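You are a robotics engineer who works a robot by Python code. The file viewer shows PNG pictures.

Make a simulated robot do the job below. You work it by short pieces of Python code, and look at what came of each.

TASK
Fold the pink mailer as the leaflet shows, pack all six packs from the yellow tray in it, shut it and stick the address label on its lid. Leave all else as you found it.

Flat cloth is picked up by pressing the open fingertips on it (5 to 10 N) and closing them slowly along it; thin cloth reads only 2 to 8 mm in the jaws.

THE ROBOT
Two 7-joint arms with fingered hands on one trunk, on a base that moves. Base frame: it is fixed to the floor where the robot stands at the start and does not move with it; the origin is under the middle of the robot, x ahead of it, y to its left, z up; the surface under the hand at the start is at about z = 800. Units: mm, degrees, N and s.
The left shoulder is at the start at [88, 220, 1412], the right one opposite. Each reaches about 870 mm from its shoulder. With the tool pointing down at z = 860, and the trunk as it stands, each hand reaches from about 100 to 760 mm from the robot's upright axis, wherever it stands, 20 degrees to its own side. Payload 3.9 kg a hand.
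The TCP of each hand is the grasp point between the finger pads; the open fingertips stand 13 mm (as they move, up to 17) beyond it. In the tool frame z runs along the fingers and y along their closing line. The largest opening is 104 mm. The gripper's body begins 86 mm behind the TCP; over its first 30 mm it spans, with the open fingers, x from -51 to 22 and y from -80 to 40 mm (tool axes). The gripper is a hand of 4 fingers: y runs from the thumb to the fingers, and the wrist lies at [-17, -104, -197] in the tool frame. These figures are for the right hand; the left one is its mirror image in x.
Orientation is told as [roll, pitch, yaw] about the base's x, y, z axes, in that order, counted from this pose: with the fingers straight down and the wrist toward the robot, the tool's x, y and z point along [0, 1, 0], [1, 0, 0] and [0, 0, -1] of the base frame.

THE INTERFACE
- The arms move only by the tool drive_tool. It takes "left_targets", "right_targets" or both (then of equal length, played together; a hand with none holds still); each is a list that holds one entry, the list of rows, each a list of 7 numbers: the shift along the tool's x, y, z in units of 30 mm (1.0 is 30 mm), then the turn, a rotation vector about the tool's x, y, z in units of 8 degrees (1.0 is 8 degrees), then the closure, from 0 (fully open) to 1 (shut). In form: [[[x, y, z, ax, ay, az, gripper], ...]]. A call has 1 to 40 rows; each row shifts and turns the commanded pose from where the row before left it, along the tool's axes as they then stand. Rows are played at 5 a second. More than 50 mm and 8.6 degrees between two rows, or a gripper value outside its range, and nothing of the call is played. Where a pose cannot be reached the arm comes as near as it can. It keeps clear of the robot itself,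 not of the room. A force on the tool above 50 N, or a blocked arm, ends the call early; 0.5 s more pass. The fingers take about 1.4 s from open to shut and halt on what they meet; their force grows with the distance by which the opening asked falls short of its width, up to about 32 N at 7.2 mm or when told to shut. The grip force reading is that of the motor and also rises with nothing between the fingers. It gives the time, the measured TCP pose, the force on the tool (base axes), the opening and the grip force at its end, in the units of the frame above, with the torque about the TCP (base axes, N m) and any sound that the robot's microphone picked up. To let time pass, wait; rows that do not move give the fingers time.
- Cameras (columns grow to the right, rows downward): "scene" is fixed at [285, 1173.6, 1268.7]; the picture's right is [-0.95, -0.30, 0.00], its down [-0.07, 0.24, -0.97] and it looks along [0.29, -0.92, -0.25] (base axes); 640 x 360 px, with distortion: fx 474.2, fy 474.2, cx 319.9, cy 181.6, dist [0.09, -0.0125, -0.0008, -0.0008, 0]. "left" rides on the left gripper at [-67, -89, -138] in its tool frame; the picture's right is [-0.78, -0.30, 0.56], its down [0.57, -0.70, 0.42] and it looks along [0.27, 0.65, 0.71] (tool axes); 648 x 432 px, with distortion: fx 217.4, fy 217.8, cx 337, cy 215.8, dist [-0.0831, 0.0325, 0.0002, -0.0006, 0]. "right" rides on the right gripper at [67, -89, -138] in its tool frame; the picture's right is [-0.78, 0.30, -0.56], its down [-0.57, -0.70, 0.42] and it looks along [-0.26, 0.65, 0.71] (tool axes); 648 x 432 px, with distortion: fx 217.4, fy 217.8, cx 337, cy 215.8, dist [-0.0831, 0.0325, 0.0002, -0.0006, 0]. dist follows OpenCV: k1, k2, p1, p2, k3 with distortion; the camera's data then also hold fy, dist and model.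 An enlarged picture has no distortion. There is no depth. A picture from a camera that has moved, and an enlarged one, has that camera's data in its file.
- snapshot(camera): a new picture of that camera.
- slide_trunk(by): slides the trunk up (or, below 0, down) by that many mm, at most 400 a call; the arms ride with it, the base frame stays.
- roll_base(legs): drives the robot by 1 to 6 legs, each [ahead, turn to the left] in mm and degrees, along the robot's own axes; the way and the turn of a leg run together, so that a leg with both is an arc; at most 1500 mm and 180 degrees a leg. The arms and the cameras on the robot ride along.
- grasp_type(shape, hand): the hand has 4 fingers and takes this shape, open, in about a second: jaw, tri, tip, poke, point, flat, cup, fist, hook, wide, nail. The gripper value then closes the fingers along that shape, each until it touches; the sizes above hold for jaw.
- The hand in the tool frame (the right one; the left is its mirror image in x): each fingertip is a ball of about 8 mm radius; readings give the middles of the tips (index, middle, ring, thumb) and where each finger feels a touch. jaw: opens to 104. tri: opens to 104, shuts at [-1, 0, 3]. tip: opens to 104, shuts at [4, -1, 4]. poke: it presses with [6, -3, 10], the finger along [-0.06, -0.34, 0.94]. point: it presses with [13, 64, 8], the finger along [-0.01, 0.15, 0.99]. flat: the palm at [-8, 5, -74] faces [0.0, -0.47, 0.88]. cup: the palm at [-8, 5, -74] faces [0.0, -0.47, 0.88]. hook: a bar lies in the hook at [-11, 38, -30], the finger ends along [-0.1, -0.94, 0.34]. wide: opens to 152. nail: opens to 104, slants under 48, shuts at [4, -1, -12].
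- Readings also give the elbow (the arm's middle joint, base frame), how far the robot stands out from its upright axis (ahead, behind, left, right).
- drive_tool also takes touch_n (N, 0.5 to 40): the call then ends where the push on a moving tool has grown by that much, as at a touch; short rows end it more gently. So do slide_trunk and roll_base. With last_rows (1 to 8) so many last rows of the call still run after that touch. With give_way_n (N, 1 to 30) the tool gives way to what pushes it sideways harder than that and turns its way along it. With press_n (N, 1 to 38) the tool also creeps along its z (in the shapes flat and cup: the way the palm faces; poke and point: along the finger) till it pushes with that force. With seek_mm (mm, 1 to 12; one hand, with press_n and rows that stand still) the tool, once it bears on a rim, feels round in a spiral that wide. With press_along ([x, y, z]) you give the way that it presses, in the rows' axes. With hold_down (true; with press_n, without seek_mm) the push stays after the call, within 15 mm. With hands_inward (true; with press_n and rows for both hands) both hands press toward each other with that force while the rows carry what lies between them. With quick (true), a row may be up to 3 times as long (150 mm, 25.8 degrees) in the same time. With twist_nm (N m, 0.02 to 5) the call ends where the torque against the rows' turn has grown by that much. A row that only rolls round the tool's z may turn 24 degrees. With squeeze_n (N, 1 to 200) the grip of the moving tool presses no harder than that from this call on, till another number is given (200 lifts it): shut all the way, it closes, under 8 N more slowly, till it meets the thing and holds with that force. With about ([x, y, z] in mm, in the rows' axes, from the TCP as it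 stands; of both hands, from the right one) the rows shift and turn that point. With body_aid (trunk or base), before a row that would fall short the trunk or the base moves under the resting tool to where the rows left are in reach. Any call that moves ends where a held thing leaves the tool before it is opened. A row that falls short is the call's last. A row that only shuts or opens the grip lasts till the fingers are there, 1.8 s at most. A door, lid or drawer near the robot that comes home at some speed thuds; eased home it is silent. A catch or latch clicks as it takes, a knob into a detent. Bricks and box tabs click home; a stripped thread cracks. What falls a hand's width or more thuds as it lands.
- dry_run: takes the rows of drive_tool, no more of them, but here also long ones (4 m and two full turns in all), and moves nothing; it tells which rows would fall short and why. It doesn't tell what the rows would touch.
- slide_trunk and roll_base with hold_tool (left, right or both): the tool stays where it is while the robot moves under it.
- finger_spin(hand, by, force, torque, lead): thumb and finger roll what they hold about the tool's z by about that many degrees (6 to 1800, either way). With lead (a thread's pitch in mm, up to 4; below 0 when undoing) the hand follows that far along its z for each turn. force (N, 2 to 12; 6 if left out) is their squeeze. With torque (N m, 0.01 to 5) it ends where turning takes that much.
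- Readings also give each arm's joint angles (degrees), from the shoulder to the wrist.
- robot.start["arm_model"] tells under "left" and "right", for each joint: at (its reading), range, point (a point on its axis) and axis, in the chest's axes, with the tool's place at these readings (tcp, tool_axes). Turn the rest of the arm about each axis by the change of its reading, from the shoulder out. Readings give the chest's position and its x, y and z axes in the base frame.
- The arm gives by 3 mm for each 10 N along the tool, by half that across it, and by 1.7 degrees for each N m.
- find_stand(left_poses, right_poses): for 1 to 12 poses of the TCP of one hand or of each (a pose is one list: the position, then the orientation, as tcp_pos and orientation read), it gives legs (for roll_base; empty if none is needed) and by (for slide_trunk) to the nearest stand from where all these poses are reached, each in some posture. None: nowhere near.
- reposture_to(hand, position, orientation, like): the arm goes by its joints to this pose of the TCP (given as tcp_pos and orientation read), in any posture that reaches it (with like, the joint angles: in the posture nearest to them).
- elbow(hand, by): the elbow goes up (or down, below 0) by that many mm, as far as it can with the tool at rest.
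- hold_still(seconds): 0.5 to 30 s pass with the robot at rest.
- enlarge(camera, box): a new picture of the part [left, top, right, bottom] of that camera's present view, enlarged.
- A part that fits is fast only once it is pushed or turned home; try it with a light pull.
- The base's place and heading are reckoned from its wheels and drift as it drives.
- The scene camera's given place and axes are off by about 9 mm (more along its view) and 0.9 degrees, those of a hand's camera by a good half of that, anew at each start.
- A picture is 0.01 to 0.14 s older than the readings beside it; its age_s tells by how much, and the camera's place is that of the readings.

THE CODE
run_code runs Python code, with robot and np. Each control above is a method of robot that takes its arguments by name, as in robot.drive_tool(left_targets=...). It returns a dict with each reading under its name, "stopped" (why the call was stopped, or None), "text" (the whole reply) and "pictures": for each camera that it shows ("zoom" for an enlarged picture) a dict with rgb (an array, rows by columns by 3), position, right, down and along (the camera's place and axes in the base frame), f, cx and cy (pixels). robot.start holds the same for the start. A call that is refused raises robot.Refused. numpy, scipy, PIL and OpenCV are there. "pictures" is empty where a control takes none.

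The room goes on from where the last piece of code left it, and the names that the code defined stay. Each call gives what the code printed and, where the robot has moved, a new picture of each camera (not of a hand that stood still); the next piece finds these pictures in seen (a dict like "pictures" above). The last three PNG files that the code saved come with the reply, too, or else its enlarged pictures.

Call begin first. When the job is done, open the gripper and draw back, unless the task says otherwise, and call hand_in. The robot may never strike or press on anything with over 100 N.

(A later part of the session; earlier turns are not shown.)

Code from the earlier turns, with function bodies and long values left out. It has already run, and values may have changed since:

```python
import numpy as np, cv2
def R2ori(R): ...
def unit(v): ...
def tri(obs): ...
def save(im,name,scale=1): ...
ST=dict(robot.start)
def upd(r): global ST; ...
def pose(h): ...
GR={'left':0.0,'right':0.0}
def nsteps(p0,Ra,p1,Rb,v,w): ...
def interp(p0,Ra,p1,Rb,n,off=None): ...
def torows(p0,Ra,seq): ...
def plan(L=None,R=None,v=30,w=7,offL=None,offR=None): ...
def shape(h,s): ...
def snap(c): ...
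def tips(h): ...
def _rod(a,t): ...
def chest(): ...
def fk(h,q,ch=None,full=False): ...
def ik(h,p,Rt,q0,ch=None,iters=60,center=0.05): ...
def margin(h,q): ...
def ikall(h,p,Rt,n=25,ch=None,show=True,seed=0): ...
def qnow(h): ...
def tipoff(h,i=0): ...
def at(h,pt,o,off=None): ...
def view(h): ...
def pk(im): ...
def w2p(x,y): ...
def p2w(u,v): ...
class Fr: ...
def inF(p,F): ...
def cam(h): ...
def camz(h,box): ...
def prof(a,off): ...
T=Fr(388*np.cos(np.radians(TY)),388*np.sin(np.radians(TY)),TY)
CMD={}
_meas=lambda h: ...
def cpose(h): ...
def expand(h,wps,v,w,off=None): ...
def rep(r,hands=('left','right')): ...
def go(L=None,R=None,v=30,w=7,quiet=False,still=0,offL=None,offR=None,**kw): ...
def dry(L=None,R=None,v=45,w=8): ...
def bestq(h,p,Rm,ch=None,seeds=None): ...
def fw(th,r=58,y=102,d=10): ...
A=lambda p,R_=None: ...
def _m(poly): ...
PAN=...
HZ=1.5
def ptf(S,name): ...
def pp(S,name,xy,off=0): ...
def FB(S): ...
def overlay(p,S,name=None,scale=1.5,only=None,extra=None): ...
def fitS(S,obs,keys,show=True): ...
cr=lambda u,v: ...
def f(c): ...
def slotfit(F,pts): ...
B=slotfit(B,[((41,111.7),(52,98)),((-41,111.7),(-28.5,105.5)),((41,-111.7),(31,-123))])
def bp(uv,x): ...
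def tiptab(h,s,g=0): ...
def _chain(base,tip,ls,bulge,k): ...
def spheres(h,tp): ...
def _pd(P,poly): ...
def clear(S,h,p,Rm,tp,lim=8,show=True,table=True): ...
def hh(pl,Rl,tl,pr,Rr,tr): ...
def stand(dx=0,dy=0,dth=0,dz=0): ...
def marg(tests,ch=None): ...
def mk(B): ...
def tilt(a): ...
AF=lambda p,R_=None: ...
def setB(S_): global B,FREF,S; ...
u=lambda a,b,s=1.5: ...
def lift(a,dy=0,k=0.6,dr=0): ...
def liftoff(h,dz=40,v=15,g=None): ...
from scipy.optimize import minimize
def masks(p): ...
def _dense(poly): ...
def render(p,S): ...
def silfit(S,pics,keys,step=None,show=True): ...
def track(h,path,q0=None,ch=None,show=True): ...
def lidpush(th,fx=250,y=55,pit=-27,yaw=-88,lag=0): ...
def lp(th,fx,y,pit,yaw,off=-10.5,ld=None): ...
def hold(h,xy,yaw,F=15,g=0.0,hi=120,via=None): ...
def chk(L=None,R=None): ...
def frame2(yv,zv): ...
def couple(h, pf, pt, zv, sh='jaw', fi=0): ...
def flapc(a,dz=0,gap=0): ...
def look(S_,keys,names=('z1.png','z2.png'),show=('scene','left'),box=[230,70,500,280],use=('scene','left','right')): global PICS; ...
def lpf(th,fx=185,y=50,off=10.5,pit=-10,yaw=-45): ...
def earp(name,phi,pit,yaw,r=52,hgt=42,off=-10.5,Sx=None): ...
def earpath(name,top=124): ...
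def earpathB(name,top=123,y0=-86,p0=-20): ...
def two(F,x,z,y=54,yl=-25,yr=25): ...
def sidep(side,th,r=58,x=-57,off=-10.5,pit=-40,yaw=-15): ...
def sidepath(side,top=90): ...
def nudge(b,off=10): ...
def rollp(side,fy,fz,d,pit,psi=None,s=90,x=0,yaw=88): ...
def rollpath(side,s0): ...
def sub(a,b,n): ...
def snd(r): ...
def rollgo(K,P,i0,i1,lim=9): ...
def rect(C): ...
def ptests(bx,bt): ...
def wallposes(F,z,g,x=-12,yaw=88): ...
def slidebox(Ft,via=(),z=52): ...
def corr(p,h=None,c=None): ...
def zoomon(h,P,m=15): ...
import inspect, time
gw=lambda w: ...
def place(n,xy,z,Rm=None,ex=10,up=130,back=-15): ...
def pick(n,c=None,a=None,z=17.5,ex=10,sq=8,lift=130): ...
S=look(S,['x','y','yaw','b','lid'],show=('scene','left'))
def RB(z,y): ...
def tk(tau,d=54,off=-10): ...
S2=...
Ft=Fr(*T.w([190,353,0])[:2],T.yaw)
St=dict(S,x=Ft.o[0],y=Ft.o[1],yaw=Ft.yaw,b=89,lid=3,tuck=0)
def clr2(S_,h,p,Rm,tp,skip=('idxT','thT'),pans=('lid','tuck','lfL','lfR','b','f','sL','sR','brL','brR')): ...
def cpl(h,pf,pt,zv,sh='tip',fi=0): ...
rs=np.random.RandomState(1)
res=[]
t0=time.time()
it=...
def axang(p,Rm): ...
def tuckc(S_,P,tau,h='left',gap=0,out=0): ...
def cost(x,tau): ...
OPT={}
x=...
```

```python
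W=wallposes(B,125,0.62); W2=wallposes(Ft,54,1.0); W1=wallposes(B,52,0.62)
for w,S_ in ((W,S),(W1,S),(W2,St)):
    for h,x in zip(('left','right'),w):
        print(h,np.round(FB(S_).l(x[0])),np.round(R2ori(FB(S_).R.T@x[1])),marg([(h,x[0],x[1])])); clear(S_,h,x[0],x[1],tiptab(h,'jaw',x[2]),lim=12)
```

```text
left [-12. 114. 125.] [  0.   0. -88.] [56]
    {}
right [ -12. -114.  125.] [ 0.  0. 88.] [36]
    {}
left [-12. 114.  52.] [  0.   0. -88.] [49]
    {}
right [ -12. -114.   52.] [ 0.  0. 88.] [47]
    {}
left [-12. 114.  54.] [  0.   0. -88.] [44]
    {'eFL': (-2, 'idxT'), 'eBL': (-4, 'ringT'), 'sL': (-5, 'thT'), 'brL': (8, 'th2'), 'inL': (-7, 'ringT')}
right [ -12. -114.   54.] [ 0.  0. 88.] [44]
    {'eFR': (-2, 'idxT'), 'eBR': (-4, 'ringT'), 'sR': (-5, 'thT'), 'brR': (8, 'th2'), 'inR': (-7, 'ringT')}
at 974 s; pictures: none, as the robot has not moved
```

```python
CMD.clear()
W=wallposes(B,135,0.62,x=-20)
print(np.round(B.l(pose('left')[0])),np.round(B.l(pose('right')[0])))
R_=[(B.w([-50,-150,320]),B.Rw([0,0,70])),(B.w([-30,-125,200]),B.Rw([0,0,88]))]
L=[(B.w([-90,100,210]),B.Rw([0,0,-60])),(B.w([-30,120,180]),B.Rw([0,0,-88]))]
sq=plan(L=L,R=R_)
for i in range(0,len(sq['left']),2):
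    a,b=sq['left'][i],sq['right'][i]
    print(clear(S,'left',a[0],a[1],ST['left_fingertips'],lim=15,show=False),clear(S,'right',b[0],b[1],ST['right_fingertips'],lim=15,show=False),hh(a[0],a[1],ST['left_fingertips'],b[0],b[1],ST['right_fingertips'])[0])
chk(L=L+[W[0]],R=R_+[W[1]])
r=go(L=L,R=R_,v=25,w=8,still=1)
shape('left','jaw'); shape('right','jaw'); CMD.clear()
r=go(L=[(None,None,0.62),W[0]],R=[(None,None,0.62),W[1]],v=15,still=2)
S2=look(S,['x','y','yaw','b','lid','tuck','lfL'],show=('scene','left'),box=[170,100,440,310])
```

```text
[-86. -14. 182.] [-26. -46. 336.]
{} {} 119
{} {} 109
{} {} 104
{} {} 102
{} {} 102
{} {} 105
{} {} 112
{} {} 120
{} {} 131
{} {} 127
{} {} 113
{} {} 106
t=979.3
 L p [-30.7, 119.2, 180.8] o [-0.1, -0.2, -88.1] F [-0.3, 0.4, -0.7] w 95.9 ff 0.1 idx [-42, 57, 182] th [-48, 89, 207] q [84, 53, -122, 77, -15, 47, 68]
 R p [-32.2, -124.8, 200.3] o [0.1, 0.2, 87.8] F [0.0, 0.6, 0.4] w 86.7 ff 0.1 idx [-41, -74, 196] th [-34, -178, 197] q [11, 31, -22, 118, 56, -81, -32]
t=984.4
 L p [-20.5, 114.5, 133.2] o [-0.3, 0.1, -88.1] F [0.6, -0.4, -0.7] w 39.3 ff 0.1 idx [-29, 86, 129] th [-21, 143, 130] q [78, 47, -121, 68, -13, 47, 65]
 R p [-18.8, -114.1, 135.6] o [-0.2, -0.2, 88.3] F [0.0, -0.7, -0.3] w 40.4 ff 0.1 idx [-27, -86, 132] th [-19, -142, 132] q [11, 28, -26, 108, 54, -73, -39]
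{'x': 704.5, 'y': 213.8, 'yaw': -26.1, 'b': 86.1, 'lid': 5.9, 'tuck': 16.6, 'lfL': 1.6}
at 984 s; pictures: scene, right, left, z1.png, z2.png
```

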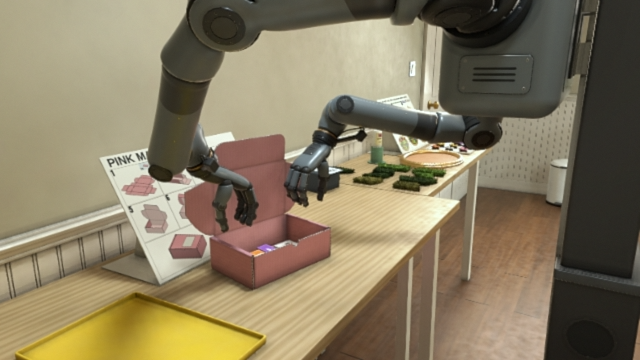

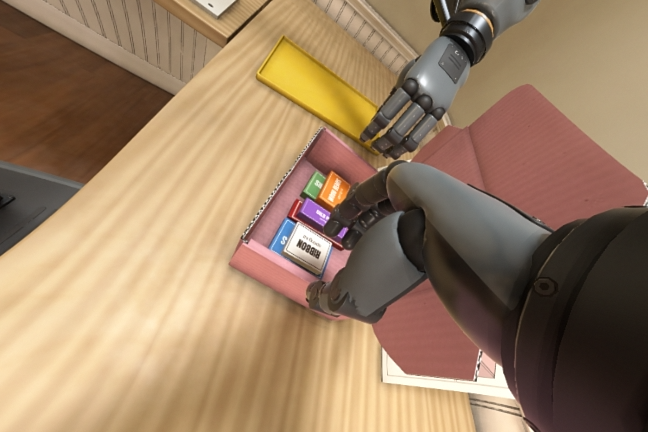

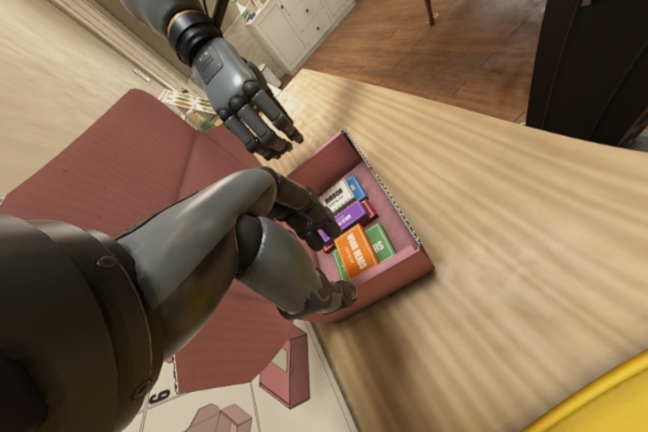

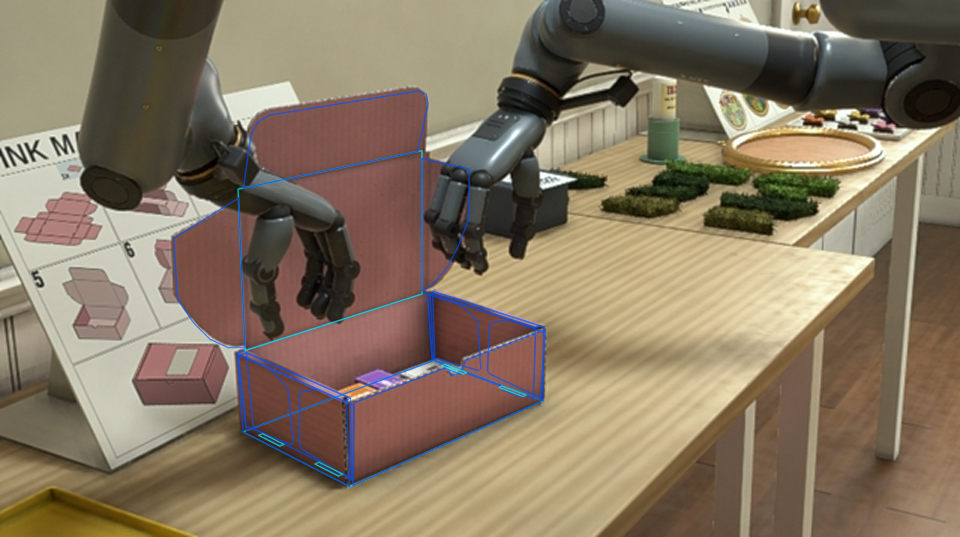

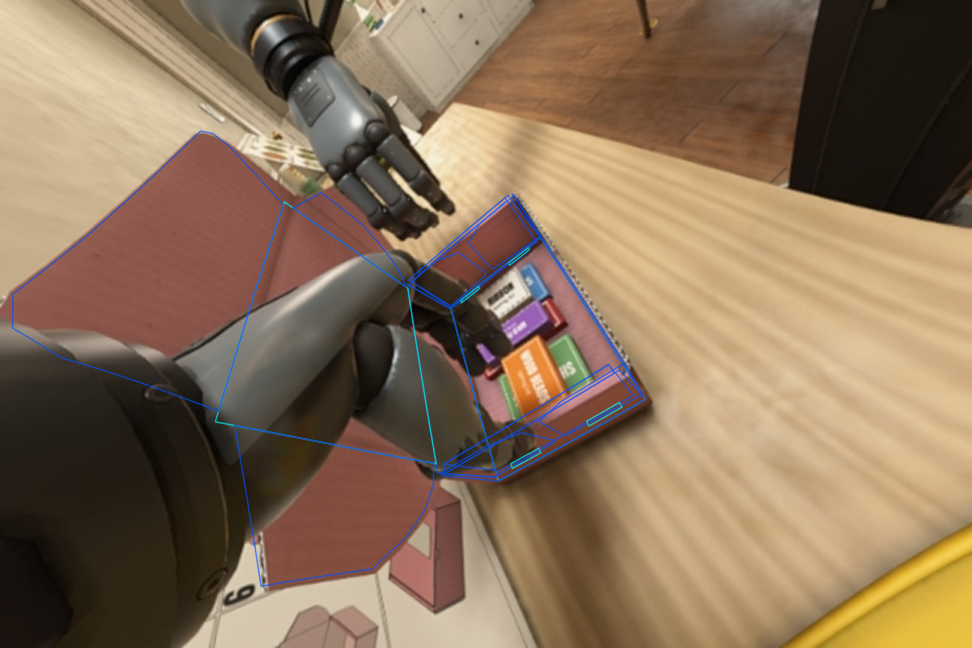

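```python
setB(dict(S2,lfL=0))
X=-32; Z=60
W=[wallposes(B,125,0.62,x=X),wallposes(B,Z,0.62,x=X)]; W2=[wallposes(B,Z+4,1.0,x=X),wallposes(Ft,Z+4,1.0,x=X),wallposes(Ft,Z,1.0,x=X)]
chk(L=[w[0] for w in W+W2],R=[w[1] for w in W+W2])
CMD.clear()
r=go(L=[W[0][0]],R=[W[0][1]],v=22,quiet=True,still=1)
r=go(L=[W[1][0]],R=[W[1][1]],v=10,still=1,quiet=True)
r0=upd(robot.hold_still(seconds=2)); print(r0['left_ft_force'],r0['right_ft_force'])
r=go(L=[(None,None,1.0)],R=[(None,None,1.0)],still=5,squeeze_n=12)
assert not r['stopped']
r=go(L=[W2[0][0]],R=[W2[0][1]],v=3,still=1,quiet=True)
r1=upd(robot.hold_still(seconds=2)); print(r1['left_ft_force'],r1['right_ft_force'],r1['left_torque'],r1['right_torque'])
r=go(L=[W2[1][0]],R=[W2[1][1]],v=8,w=2,still=1,quiet=True)
r=go(L=[W2[2][0]],R=[W2[2][1]],v=2,still=2)
S2=look(dict(S,x=Ft.o[0],y=Ft.o[1],yaw=Ft.yaw),['x','y','yaw','b','lid','tuck'],show=('scene','left'))
```

```text
[1.0, -0.2, -0.3] [-0.8, 0.3, -0.9]
t=993.1
 L p [-32.6, 114.4, 59.0] o [0.4, 0.2, -88.0] F [0.4, 0.2, 0.2] w 4.3 ff 12.1 idx [-39, 106, 55] th [-33, 128, 56] q [69, 42, -119, 61, -12, 43, 59]
 R p [-32.4, -115.6, 60.6] o [0.2, 0.1, 87.6] F [0.1, -1.4, -0.1] w 8.7 ff 11.7 idx [-40, -103, 57] th [-33, -126, 59] q [8, 26, -30, 99, 52, -65, -45]
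  * left_touch: [[-6.2, 1.7, 4.2], [11.1, 3.2, 3.4], [31.3, 3.6, 1.0], [-0.5, -6.8, 3.3]]
  * right_touch: [[7.9, 6.4, 3.8], [-11.7, 7.0, 2.5], [-30.9, 7.0, -0.3], [0.3, -3.0, 1.7]]
[-0.8, 0.8, -0.4] [0.7, -0.7, -0.6] [0.02, 0.0, -0.1] [0.04, 0.03, 0.04]
t=1000.2
 L p [-121.7, 83.9, 60.0] o [0.2, 0.1, -74.0] F [-0.2, -0.4, 0.3] w 3.3 ff 11.9 idx [-126, 74, 56] th [-125, 96, 57] q [67, 56, -119, 92, -16, 17, 68]
 R p [-66.0, -140.5, 60.0] o [0.2, -0.1, 101.8] F [0.1, -1.2, 0.1] w 7.7 ff 12.2 idx [-75, -131, 56] th [-64, -151, 58] q [6, 31, -30, 103, 61, -70, -58]
  * left_touch: [[-6.8, 1.7, 4.0], [10.7, 3.1, 3.8], [31.0, 3.5, 0.0], [-0.1, -6.9, 2.6]]
  * right_touch: [[8.4, 6.3, 4.8], [-11.4, 6.0, 4.7], [-30.8, 6.6, -1.0], [0.1, -4.0, 2.4]]
{'x': 638.0, 'y': 219.8, 'yaw': -12.5, 'b': 89.3, 'lid': 4.3, 'tuck': 3.4}
at 1000 s; pictures: scene, right, left, z1.png, z2.png
```

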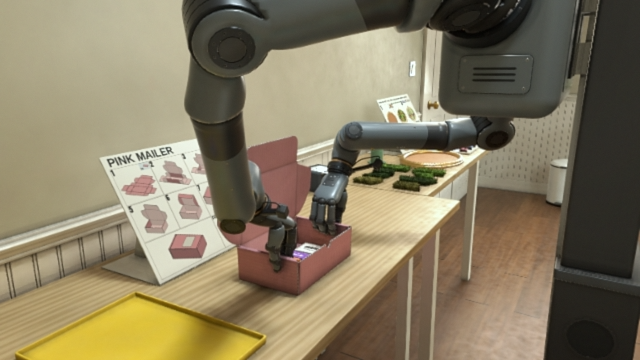

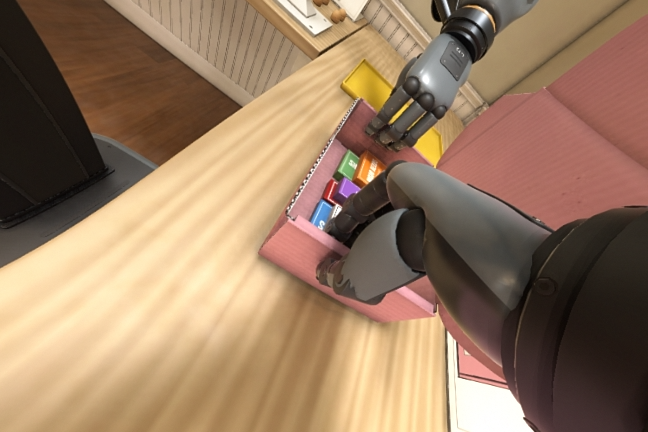

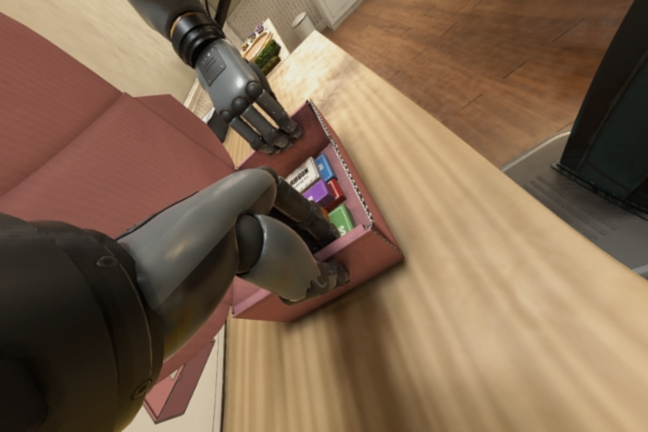

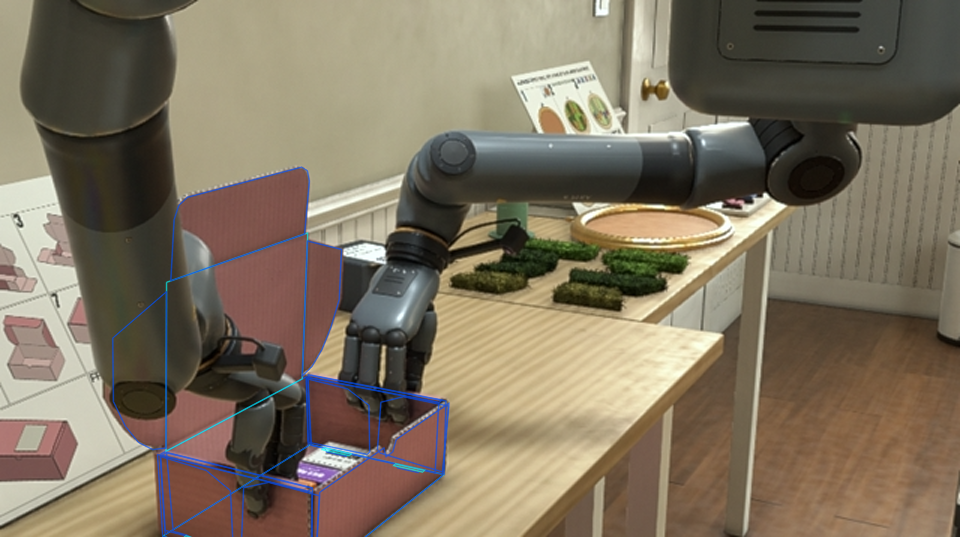

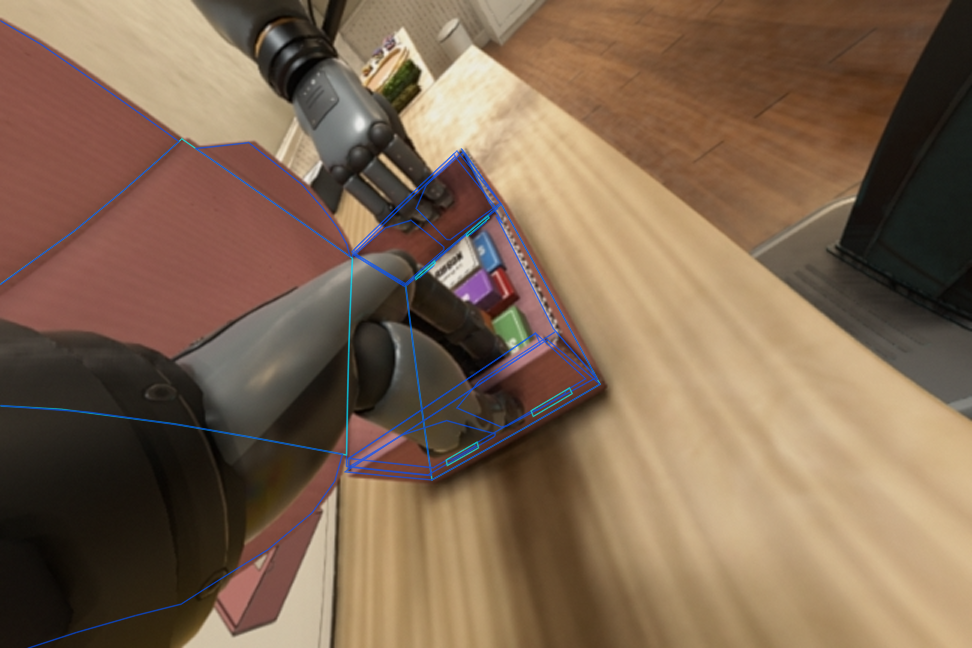

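```python
setB(dict(S2,b=88.5,lid=4,tuck=8)); CMD.clear()
r=go(L=[(None,None,0.8),(None,None,0.66)],still=2,squeeze_n=200,quiet=True)
r=go(L=[(B.w([-32,115,120]),None),(B.w([-50,190,200]),None)],v=16,still=1)
def Pt(tau):
    ks=[0,50,80,105]; src=[dict(di=22,do=52,yi=76,yo=76,za=0,zn=0),dict(di=22,do=52,yi=76,yo=76,za=0,zn=0),dict(di=22.5,do=52,yi=80,yo=75,za=-0.03,zn=-0.06),dict(di=23.5,do=52,yi=86.5,yo=74.5,za=-0.08,zn=-0.21)]
    return {k:float(np.interp(tau,ks,[s[k] for s in src])) for k in src[0]}
Sw=dict(S,b=89,lid=6)
path=[tuckc(S,Pt(8),8,gap=8,out=110)[:3],tuckc(S,Pt(8),8,gap=8)[:3]]+[tuckc(Sw,Pt(t),t)[:3] for t in (10,35,60,85,105)]
sols=ikall('left',path[0][0],path[0][1],n=30)
for q0 in sols[:5]:
    print('start',np.round(q0)); o=track('left',path,q0)
```

```text
t=1005.7
 L p [-49.1, 187.0, 200.1] o [0.2, 0.2, -87.5] F [0.4, -0.3, -1.0] w 31.8 ff 0.1 idx [-58, 161, 195] th [-50, 214, 197] q [86, 81, -127, 110, -27, 28, 78]
  * right_touch: [[8.2, 6.4, 3.7], [-11.0, 5.8, 3.7], [-30.7, 6.6, 0.9], [-0.1, -3.9, 3.1]]
  !! left off by 3.1 mm 0.1 deg [ 0.9 -3.   0.1]
    [ 54  55 -80  51 -30  99 -72] margin 16 elbow [ 546.  662. 1275.]
    [  46   54  -48   66  135 -101  133] margin 14 elbow [ 536.  668. 1261.]
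start [ 54.  55. -80.  51. -30.  99. -72.]
  q [ 55  56 -82  52 -28  99 -73] marg 16 err 0 0 elbow [-184.  411.  478.]
  q [ 57  50 -82  61 -28  86 -64] marg 28 err 0 0 elbow [-167.  388.  472.]
  q [ 53  59 -77  75 -36  71 -74] marg 43 err 0 0 elbow [-195.  423.  482.]
  q [ 43  66 -69  90 -45  52 -88] marg 54 err 0 0 elbow [-238.  455.  477.]
  q [  29   69  -60  100  -55   31 -102] marg 44 err 0 0 elbow [-284.  472.  458.]
  q [   7   60  -45  104  -70   10 -118] marg 39 err 0 0 elbow [-354.  460.  395.]
  q [ -21    6  -11   95  -78   28 -169] marg 3 err 0 0 elbow [-482.  244.  276.]
start [  46.   54.  -48.   66.  135. -101.  133.]
  q [  46   54  -48   66  135 -101  133] marg 13 err 0 0 elbow [-197.  416.  460.]
  q [ 47  48 -49  75 132 -90 142] marg 24 err 0 0 elbow [-183.  391.  444.]
  q [ 41  55 -46  91 124 -77 134] marg 38 err 0 0 elbow [-215.  423.  444.]
  q [ 29  61 -42 108 110 -59 122] marg 36 err 0 0 elbow [-264.  452.  437.]
  q [ 17  64 -41 120  88 -38 116] marg 24 err 0 0 elbow [-312.  468.  426.]
  q [ -4  49 -35 122  46 -24 117] marg 22 err 0 0 elbow [-400.  429.  352.]
  q [-16  29 -31 113  35  -3  98] marg 30 err 0 0 elbow [-462.  348.  300.]
at 1006 s; pictures: scene, left
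```

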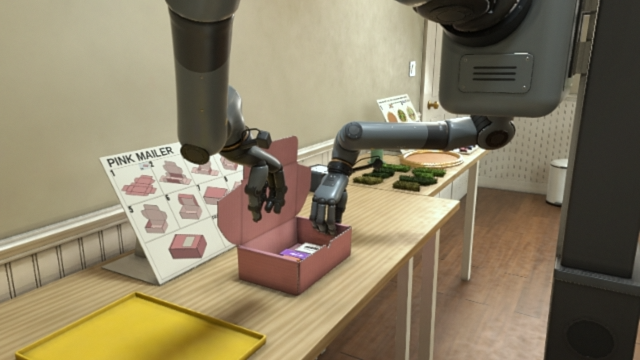

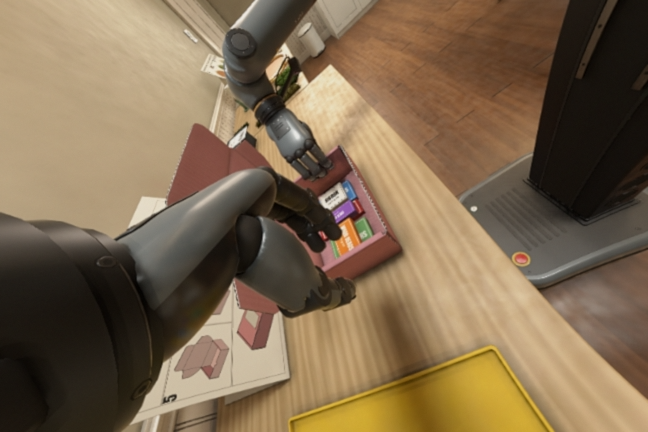

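```python
def dryl(h,wps):
    rows=torows(*cpose(h),[(w[0],w[1],w[2] if len(w)>2 and w[2] is not None else GR[h]) for w in wps])
    t=robot.dry_run(**{h+'_targets':[rows]})['text']; print(t[:600]); return t.startswith('every')
CMD.clear()
pre=[(B.w([-20,260,260]),B.Rw([0,0,-45]),0.6),(B.w([30,260,270]),RB((0.3,-0.7,-0.6),(1,0,0)),0.6),(B.w([60,240,270]),RB((0,-1,0),(0.5,0,-0.87)),0.6)]
o=track('left',pre+path)
dryl('left',pre+path)
for s in plan(L=pre+path[:2])['left'][::3]: print(clear(S,'left',s[0],s[1],tiptab('left','tip',s[2]),lim=25,show=False),end=' ')
```

```text
q [  70  102 -101  117  -59   22  136] marg 27 err 0 0 elbow [-336.  498.  630.]
  q [-22  68 -13 124  33  -7  75] marg 19 err 0 0 elbow [-456.  485.  445.]
  q [  90   78 -145   98   37   45  172] marg 0 err 2 3 elbow [-227.  457.  625.]
  q [ 104   47 -147   87   42   87  172] marg 0 err 224 98 elbow [-125.  328.  655.]
  q [ 111   35 -147   99   57   81  172] marg 0 err 237 90 elbow [-111.  261.  674.]
  q [ 115   39 -147  107   57   67  172] marg 0 err 234 72 elbow [-125.  276.  702.]
  q [ 114   47 -147  113   60   46  172] marg 0 err 161 40 elbow [-137.  316.  699.]
  q [  92   67 -136  119   70   17  159] marg 11 err 0 0 elbow [-181.  420.  625.]
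  q [  74   71 -114  124  131   26   76] marg 20 err 0 0 elbow [-200.  444.  569.]
  q [ 43  65 -93 118 116  46  63] marg 25 err 0 0 elbow [-244.  453.  464.]
every row is in reach
left fingertips at the last pose, as now bent (base frame): [[708.0, 296.0, 1005.0], [700.0, 292.0, 987.0], [690.0, 292.0, 968.0], [659.0, 290.0, 1020.0]]
{} {} {} {} {} {} {} {} {} {} {} {} {} {} {} {'lid': (18, 'idxT'), 'tuck': (4, 'mid2')}
at 1006 s; pictures: scene
```

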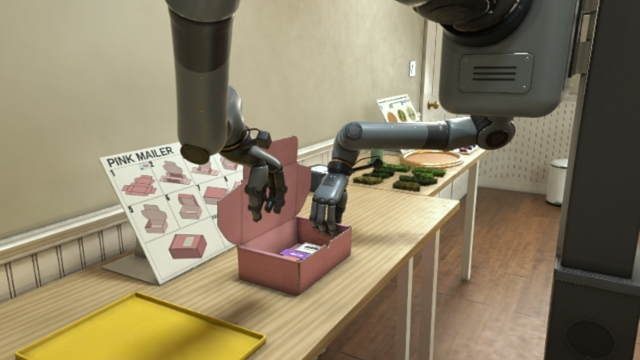

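```python
shape('left','tip'); CMD.clear()
chk(L=pre+path[:1])
r=go(L=pre+path[:1],v=25,w=8,still=2); print(np.round(B.l(ST['left_elbow'])))
CMD.pop('left',None)
dryl('left',path[1:])
S2=look(S,['x','y','yaw','b','lid','tuck','lfL'],show=('scene','left'))
```

```text
t=1015.2
 L p [60.3, 190.3, 264.7] o [88.4, 40.0, 177.9] F [-0.5, 0.1, 0.1] w 28.5 ff 0.0 idx [49, 186, 243] th [79, 187, 280] q [43, 52, -41, 67, 131, -103, 135]
  * right_touch: [[7.4, 5.4, 2.7], [-10.9, 5.7, 4.6], [-30.9, 7.4, -0.8], [0.2, -3.9, 2.8]]
[-201.  414.  449.]
every row is in reach
left fingertips at the last pose, as now bent (base frame): [[707.0, 293.0, 1007.0], [667.0, 335.0, 994.0], [654.0, 339.0, 978.0], [662.0, 288.0, 1019.0]]
{'x': 639.9, 'y': 219.8, 'yaw': -14.0, 'b': 88.4, 'lid': 6.2, 'tuck': 4.4, 'lfL': -1.7}
at 1015 s; pictures: scene, left, z1.png, z2.png
```

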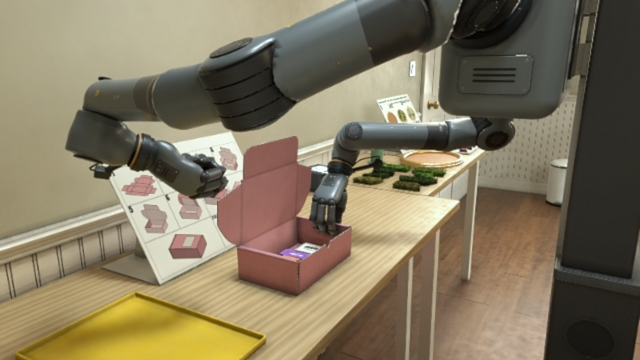

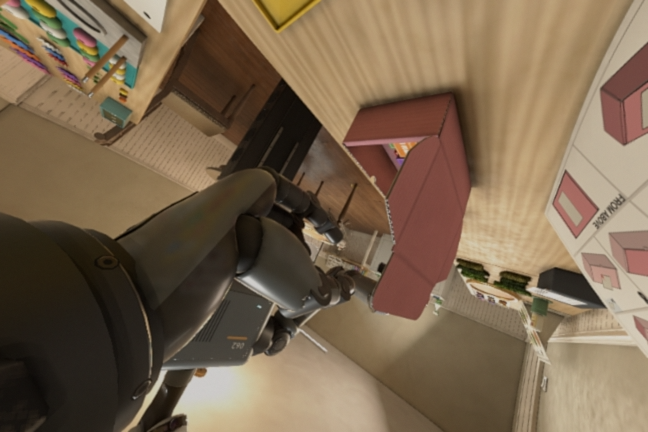

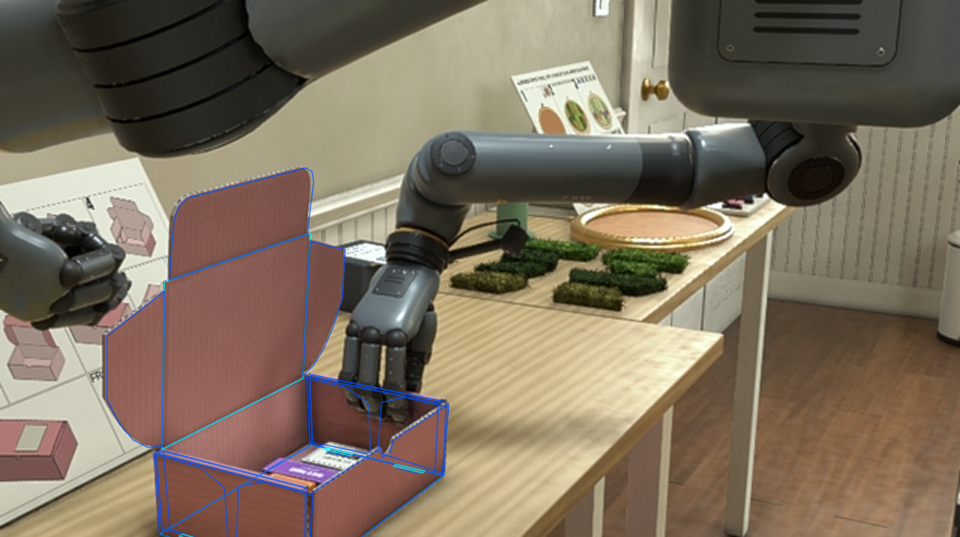

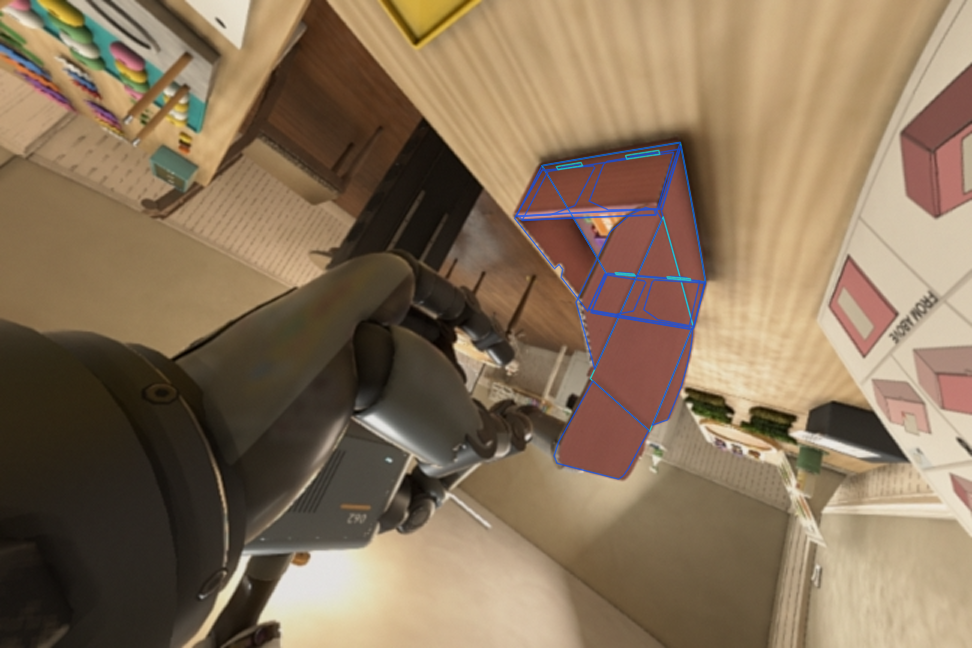

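```python
setB(dict(S2,tuck=6,lfL=-1))
TP={}
for g in (0.84,0.66):
    go(L=[(None,None,g)],still=3,quiet=True); TP[g]=np.array(ST['left_fingertips']); print(g,np.round(TP[g],1).tolist(),np.round(tiptab('left','tip',g),1).tolist())
_tiptab0=tiptab
def tiptab(h,s,g=0):
    if s=='tip':
        t=TP[0.66]+(TP[0.84]-TP[0.66])*(g-0.66)/0.18
        t[1:3]=TP[0.66][1:3]
        return t*([1,1,1] if h=='left' else [-1,1,1])
    return _tiptab0(h,s,g)
a=tuckc(S,Pt(6),6,gap=8,out=60); b=tuckc(S,Pt(6),6,gap=8)
print(a[2],clr2(S,'left',b[0],b[1],tiptab('left','tip',b[2])))
CMD.pop('left',None)
r=go(L=[a[:3]],v=15,still=2,quiet=True); CMD.pop('left',None)
r=go(L=[b[:3]],v=8,still=2)
print(np.round(pp(S,'tuck',(322,76),18),1),np.round(pp(S,'tuck',(352,76),-18),1))
S2=look(S,['lid','tuck'],show=('scene','left'))
```

```text
0.84 [[-7.7, 14.6, 4.8], [11.3, -2.9, -44.8], [29.9, -7.2, -54.1], [0.1, -15.6, 3.0]] [[-7.8, 16.2, 3.8], [11.2, -3.9, -48.0], [29.4, -6.3, -55.0], [0.0, -17.2, 2.7]]
0.66 [[-9.3, 24.9, 3.5], [11.3, -2.9, -44.8], [29.9, -7.2, -54.1], [0.3, -27.7, 3.6]] [[-8.7, 25.3, 3.7], [11.2, -3.9, -48.0], [29.4, -6.3, -55.0], [0.0, -26.3, 2.3]]
0.715 (np.float64(5.932726520178015), 'tuck', 'mid2')
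t=1021.9
 L p [56.6, 79.6, 262.9] o [89.8, 39.3, 179.3] F [0.7, -0.0, -0.4] w 28.8 ff 0.0 idx [45, 75, 242] th [75, 77, 278] q [45, 45, -44, 74, 129, -93, 142]
  * right_touch: [[8.1, 6.5, 4.3], [-10.2, 5.9, 3.8], [-30.8, 7.2, 0.0], [-0.6, -3.0, 3.1]]
[ 44.2  76.  243.3] [ 74.   76.  279.4]
{'lid': 6.2, 'tuck': 2.6}
at 1022 s; pictures: scene, left, z1.png, z2.png
```

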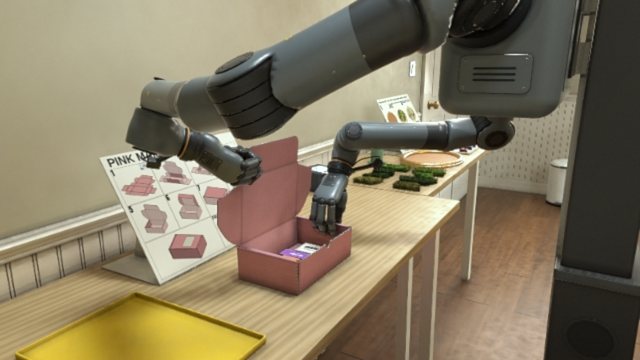

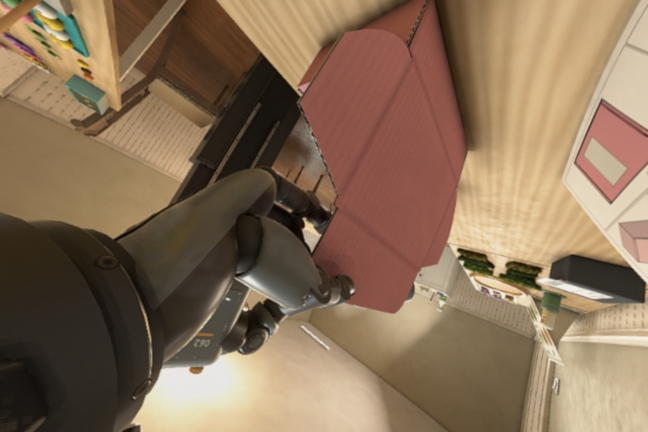

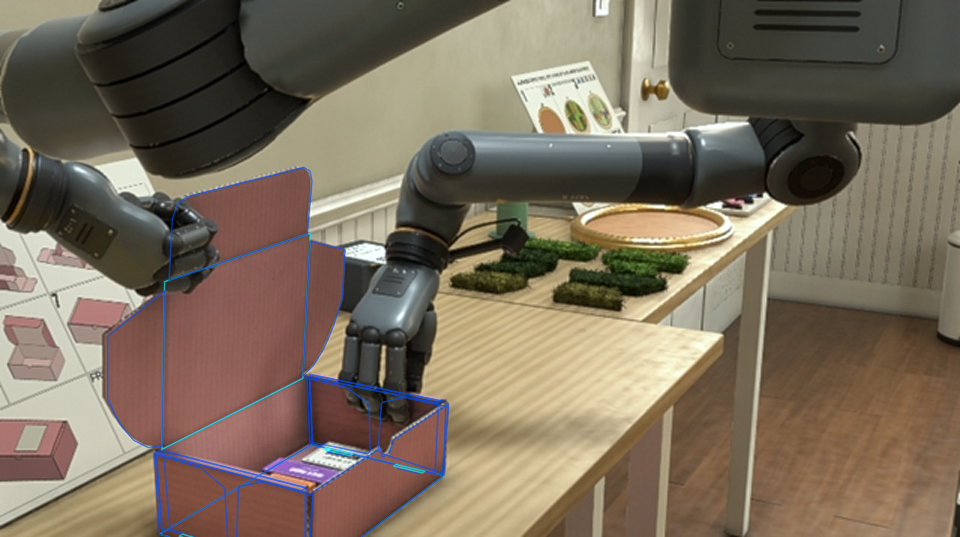

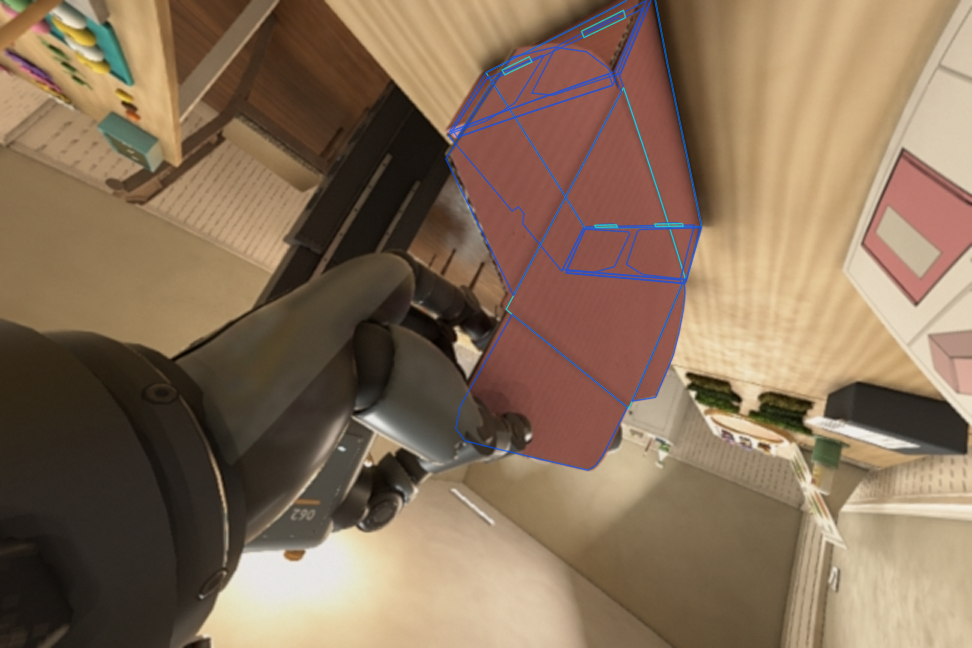

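```python
Sw=dict(S,b=89,lid=6)
gT=tuckc(Sw,Pt(10),10)[2]; print(gT,[tuckc(Sw,Pt(t),t)[2] for t in (50,80,105)])
def twist(taus,Sx=None):
    for t in taus:
        p,Rm,g,_=tuckc(Sx or Sw,Pt(t),t)
        r=go(L=[(p,Rm,gT)],v=6,w=5,still=2,quiet=True)
        print(t,np.round(np.array(r['left_ft_force'])@B.R,1),np.round(np.array(r['left_torque'])@B.R,2),r['left_finger_force'],np.round(np.array(ST['left_fingertips'])[[0,3]],1).tolist(),r['stopped'])
        if r['stopped']: break
twist((8,24,40,55))
S2=look(dict(Sw,tuck=50),['x','y','yaw','lid','tuck'],show=('scene','left'))
```

```text
0.8 [0.8, 0.8, 0.795]
8 [ 0.  -0.2 -0.4] [-0.03  0.07 -0.01] 1.6 [[-8.4, 14.0, 3.9], [-1.2, -15.4, 2.9]] None
24 [-0.7  0.6  1. ] [0.   0.16 0.02] 1.2 [[-7.3, 16.3, 3.7], [-2.0, -19.2, 2.5]] None
40 [-1.9 -1.8  3.7] [-0.03  0.28 -0.01] 9.0 [[-7.4, 14.9, 2.2], [-2.5, -19.4, 2.6]] None
55 [-1.9  0.5  4.3] [-0.04  0.22 -0.04] 2.1 [[-8.0, 15.6, 4.3], [-0.9, -21.2, 2.8]] None
{'x': 646.4, 'y': 218.8, 'yaw': -17.6, 'lid': 11.8, 'tuck': 43.0}
at 1029 s; pictures: scene, left, z1.png, z2.png
```

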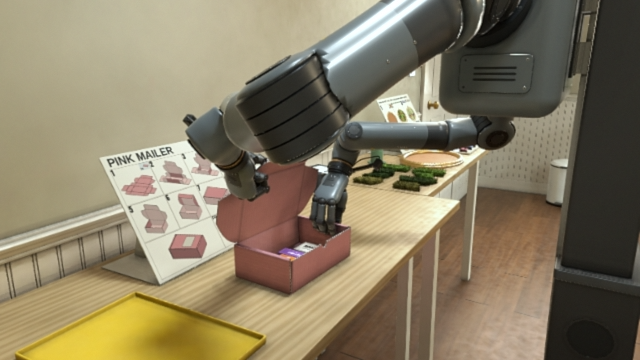

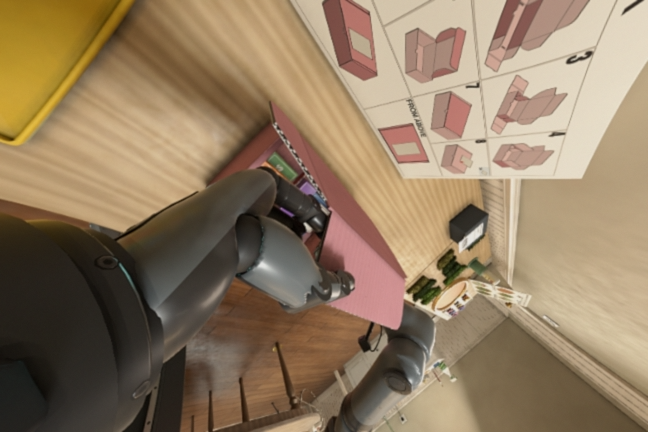

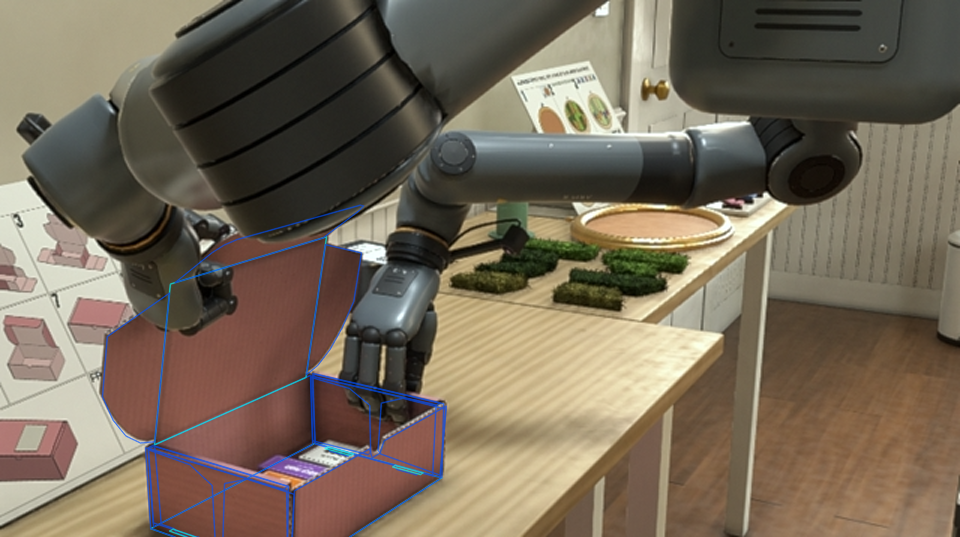

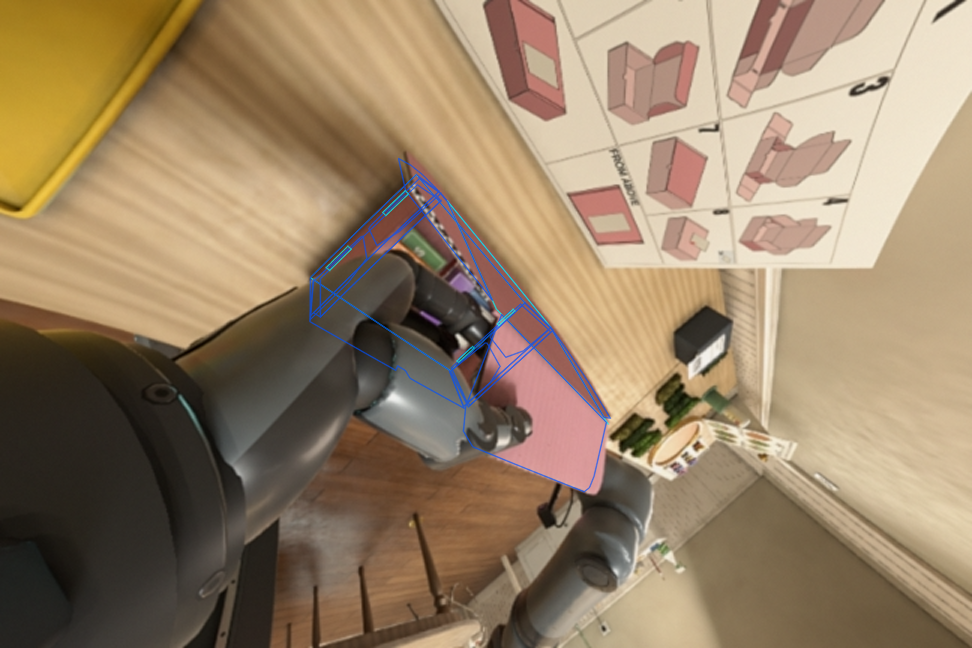

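```python
def onpanel(S_,name,P):
    Rp,t=ptf(S_,name); return np.round((FB(S_).l(P)-t)@Rp-[0,0,HZ],1)
print(onpanel(S2,'tuck',tips('left')[[0,3]]))
CMD.pop('right',None)
r=go(R=[(None,None,1.0)],still=3,squeeze_n=20)
S2=look(S2,['x','y','yaw','b','lid','tuck'],show=('scene','left')); print(onpanel(S2,'tuck',tips('left')[[0,3]]))
```

```text
[[320.3  78.1   8.5]
 [352.7  76.6 -10.3]]
t=1030.2
 R p [-29.9, -113.4, 60.2] o [0.2, -0.1, 89.5] F [0.8, 0.4, -0.7] w 6.6 ff 20.0 idx [-38, -102, 56] th [-30, -122, 57] q [6, 31, -30, 103, 61, -70, -58]
  * left_touch: [[-12.1, 11.2, 4.1], -, -, [4.3, -15.4, 3.4]]
  * right_touch: [[8.0, 6.4, 3.8], [-11.2, 5.7, 3.4], [-30.0, 5.5, -0.2], [-0.4, -2.6, 2.4]]
{'x': 647.4, 'y': 218.0, 'yaw': -18.0, 'b': 89.1, 'lid': 11.9, 'tuck': 46.3}
[[319.9  78.5   7.5]
 [348.6  76.5 -11. ]]
at 1030 s; pictures: scene, z1.png, z2.png
```

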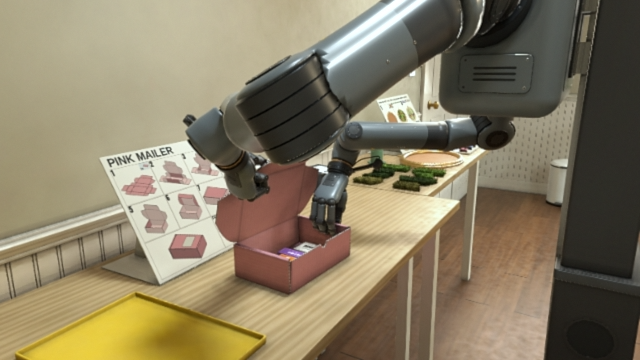

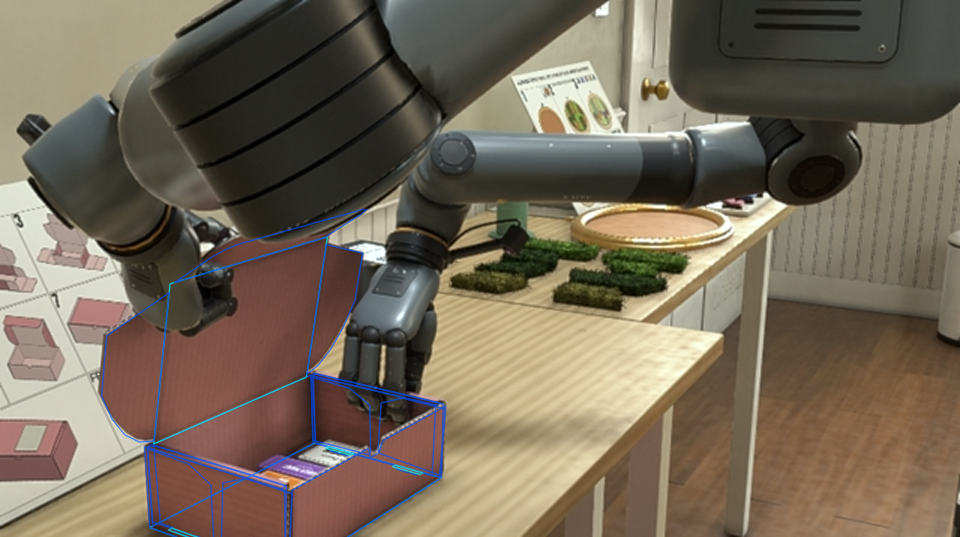

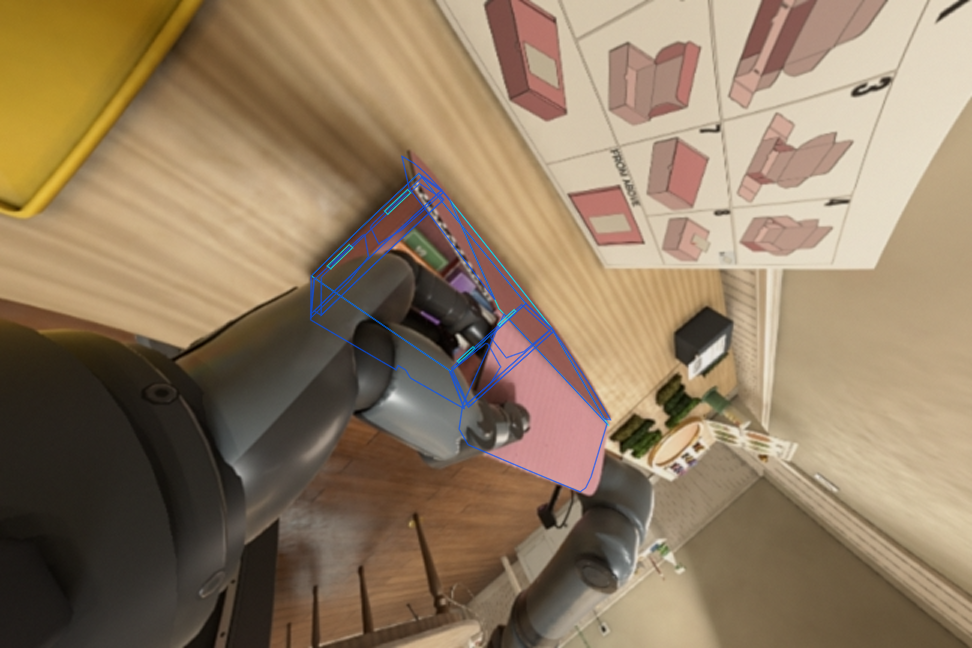

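```python
setB(S2); Sw=dict(S,lid=10)
def twist(taus,dz=0):
    for t in taus:
        p,Rm,g,_=tuckc(Sw,Pt(t),t)
        r=go(L=[(p+[0,0,dz],Rm,gT)],v=6,w=5,still=2,quiet=True)
        print(t,np.round(np.array(r['left_ft_force'])@B.R,1),np.round(np.array(r['left_torque'])@B.R,2),r['left_finger_force'],np.round(np.array(ST['left_fingertips'])[[0,3]],1).tolist(),r['stopped'])
        if r['stopped']: break
twist((62,76,90),dz=2.5)
S2=look(dict(Sw,tuck=85),['x','y','yaw','b','lid','tuck'],show=('scene','left')); print(onpanel(S2,'tuck',tips('left')[[0,3]]))
```

```text
62 [-2.1 -0.   1.4] [-0.    0.21  0.01] 1.2 [[-8.0, 15.6, 4.3], [-0.6, -21.1, 3.1]] None
76 [-1.6  0.4  2.1] [-0.03  0.12 -0.06] 1.5 [[-7.8, 16.0, 4.1], [0.0, -20.9, 2.6]] None
90 [-1.  -0.8  2.1] [-0.05  0.08 -0.01] 0.6 [[-8.6, 15.5, 4.3], [-0.3, -19.0, 3.3]] None
{'x': 651.0, 'y': 215.8, 'yaw': -19.2, 'b': 91.6, 'lid': 10.5, 'tuck': 82.8}
[[316.1  84.    7. ]
 [345.9  75.4 -10.3]]
at 1035 s; pictures: scene, left, z1.png, z2.png
```

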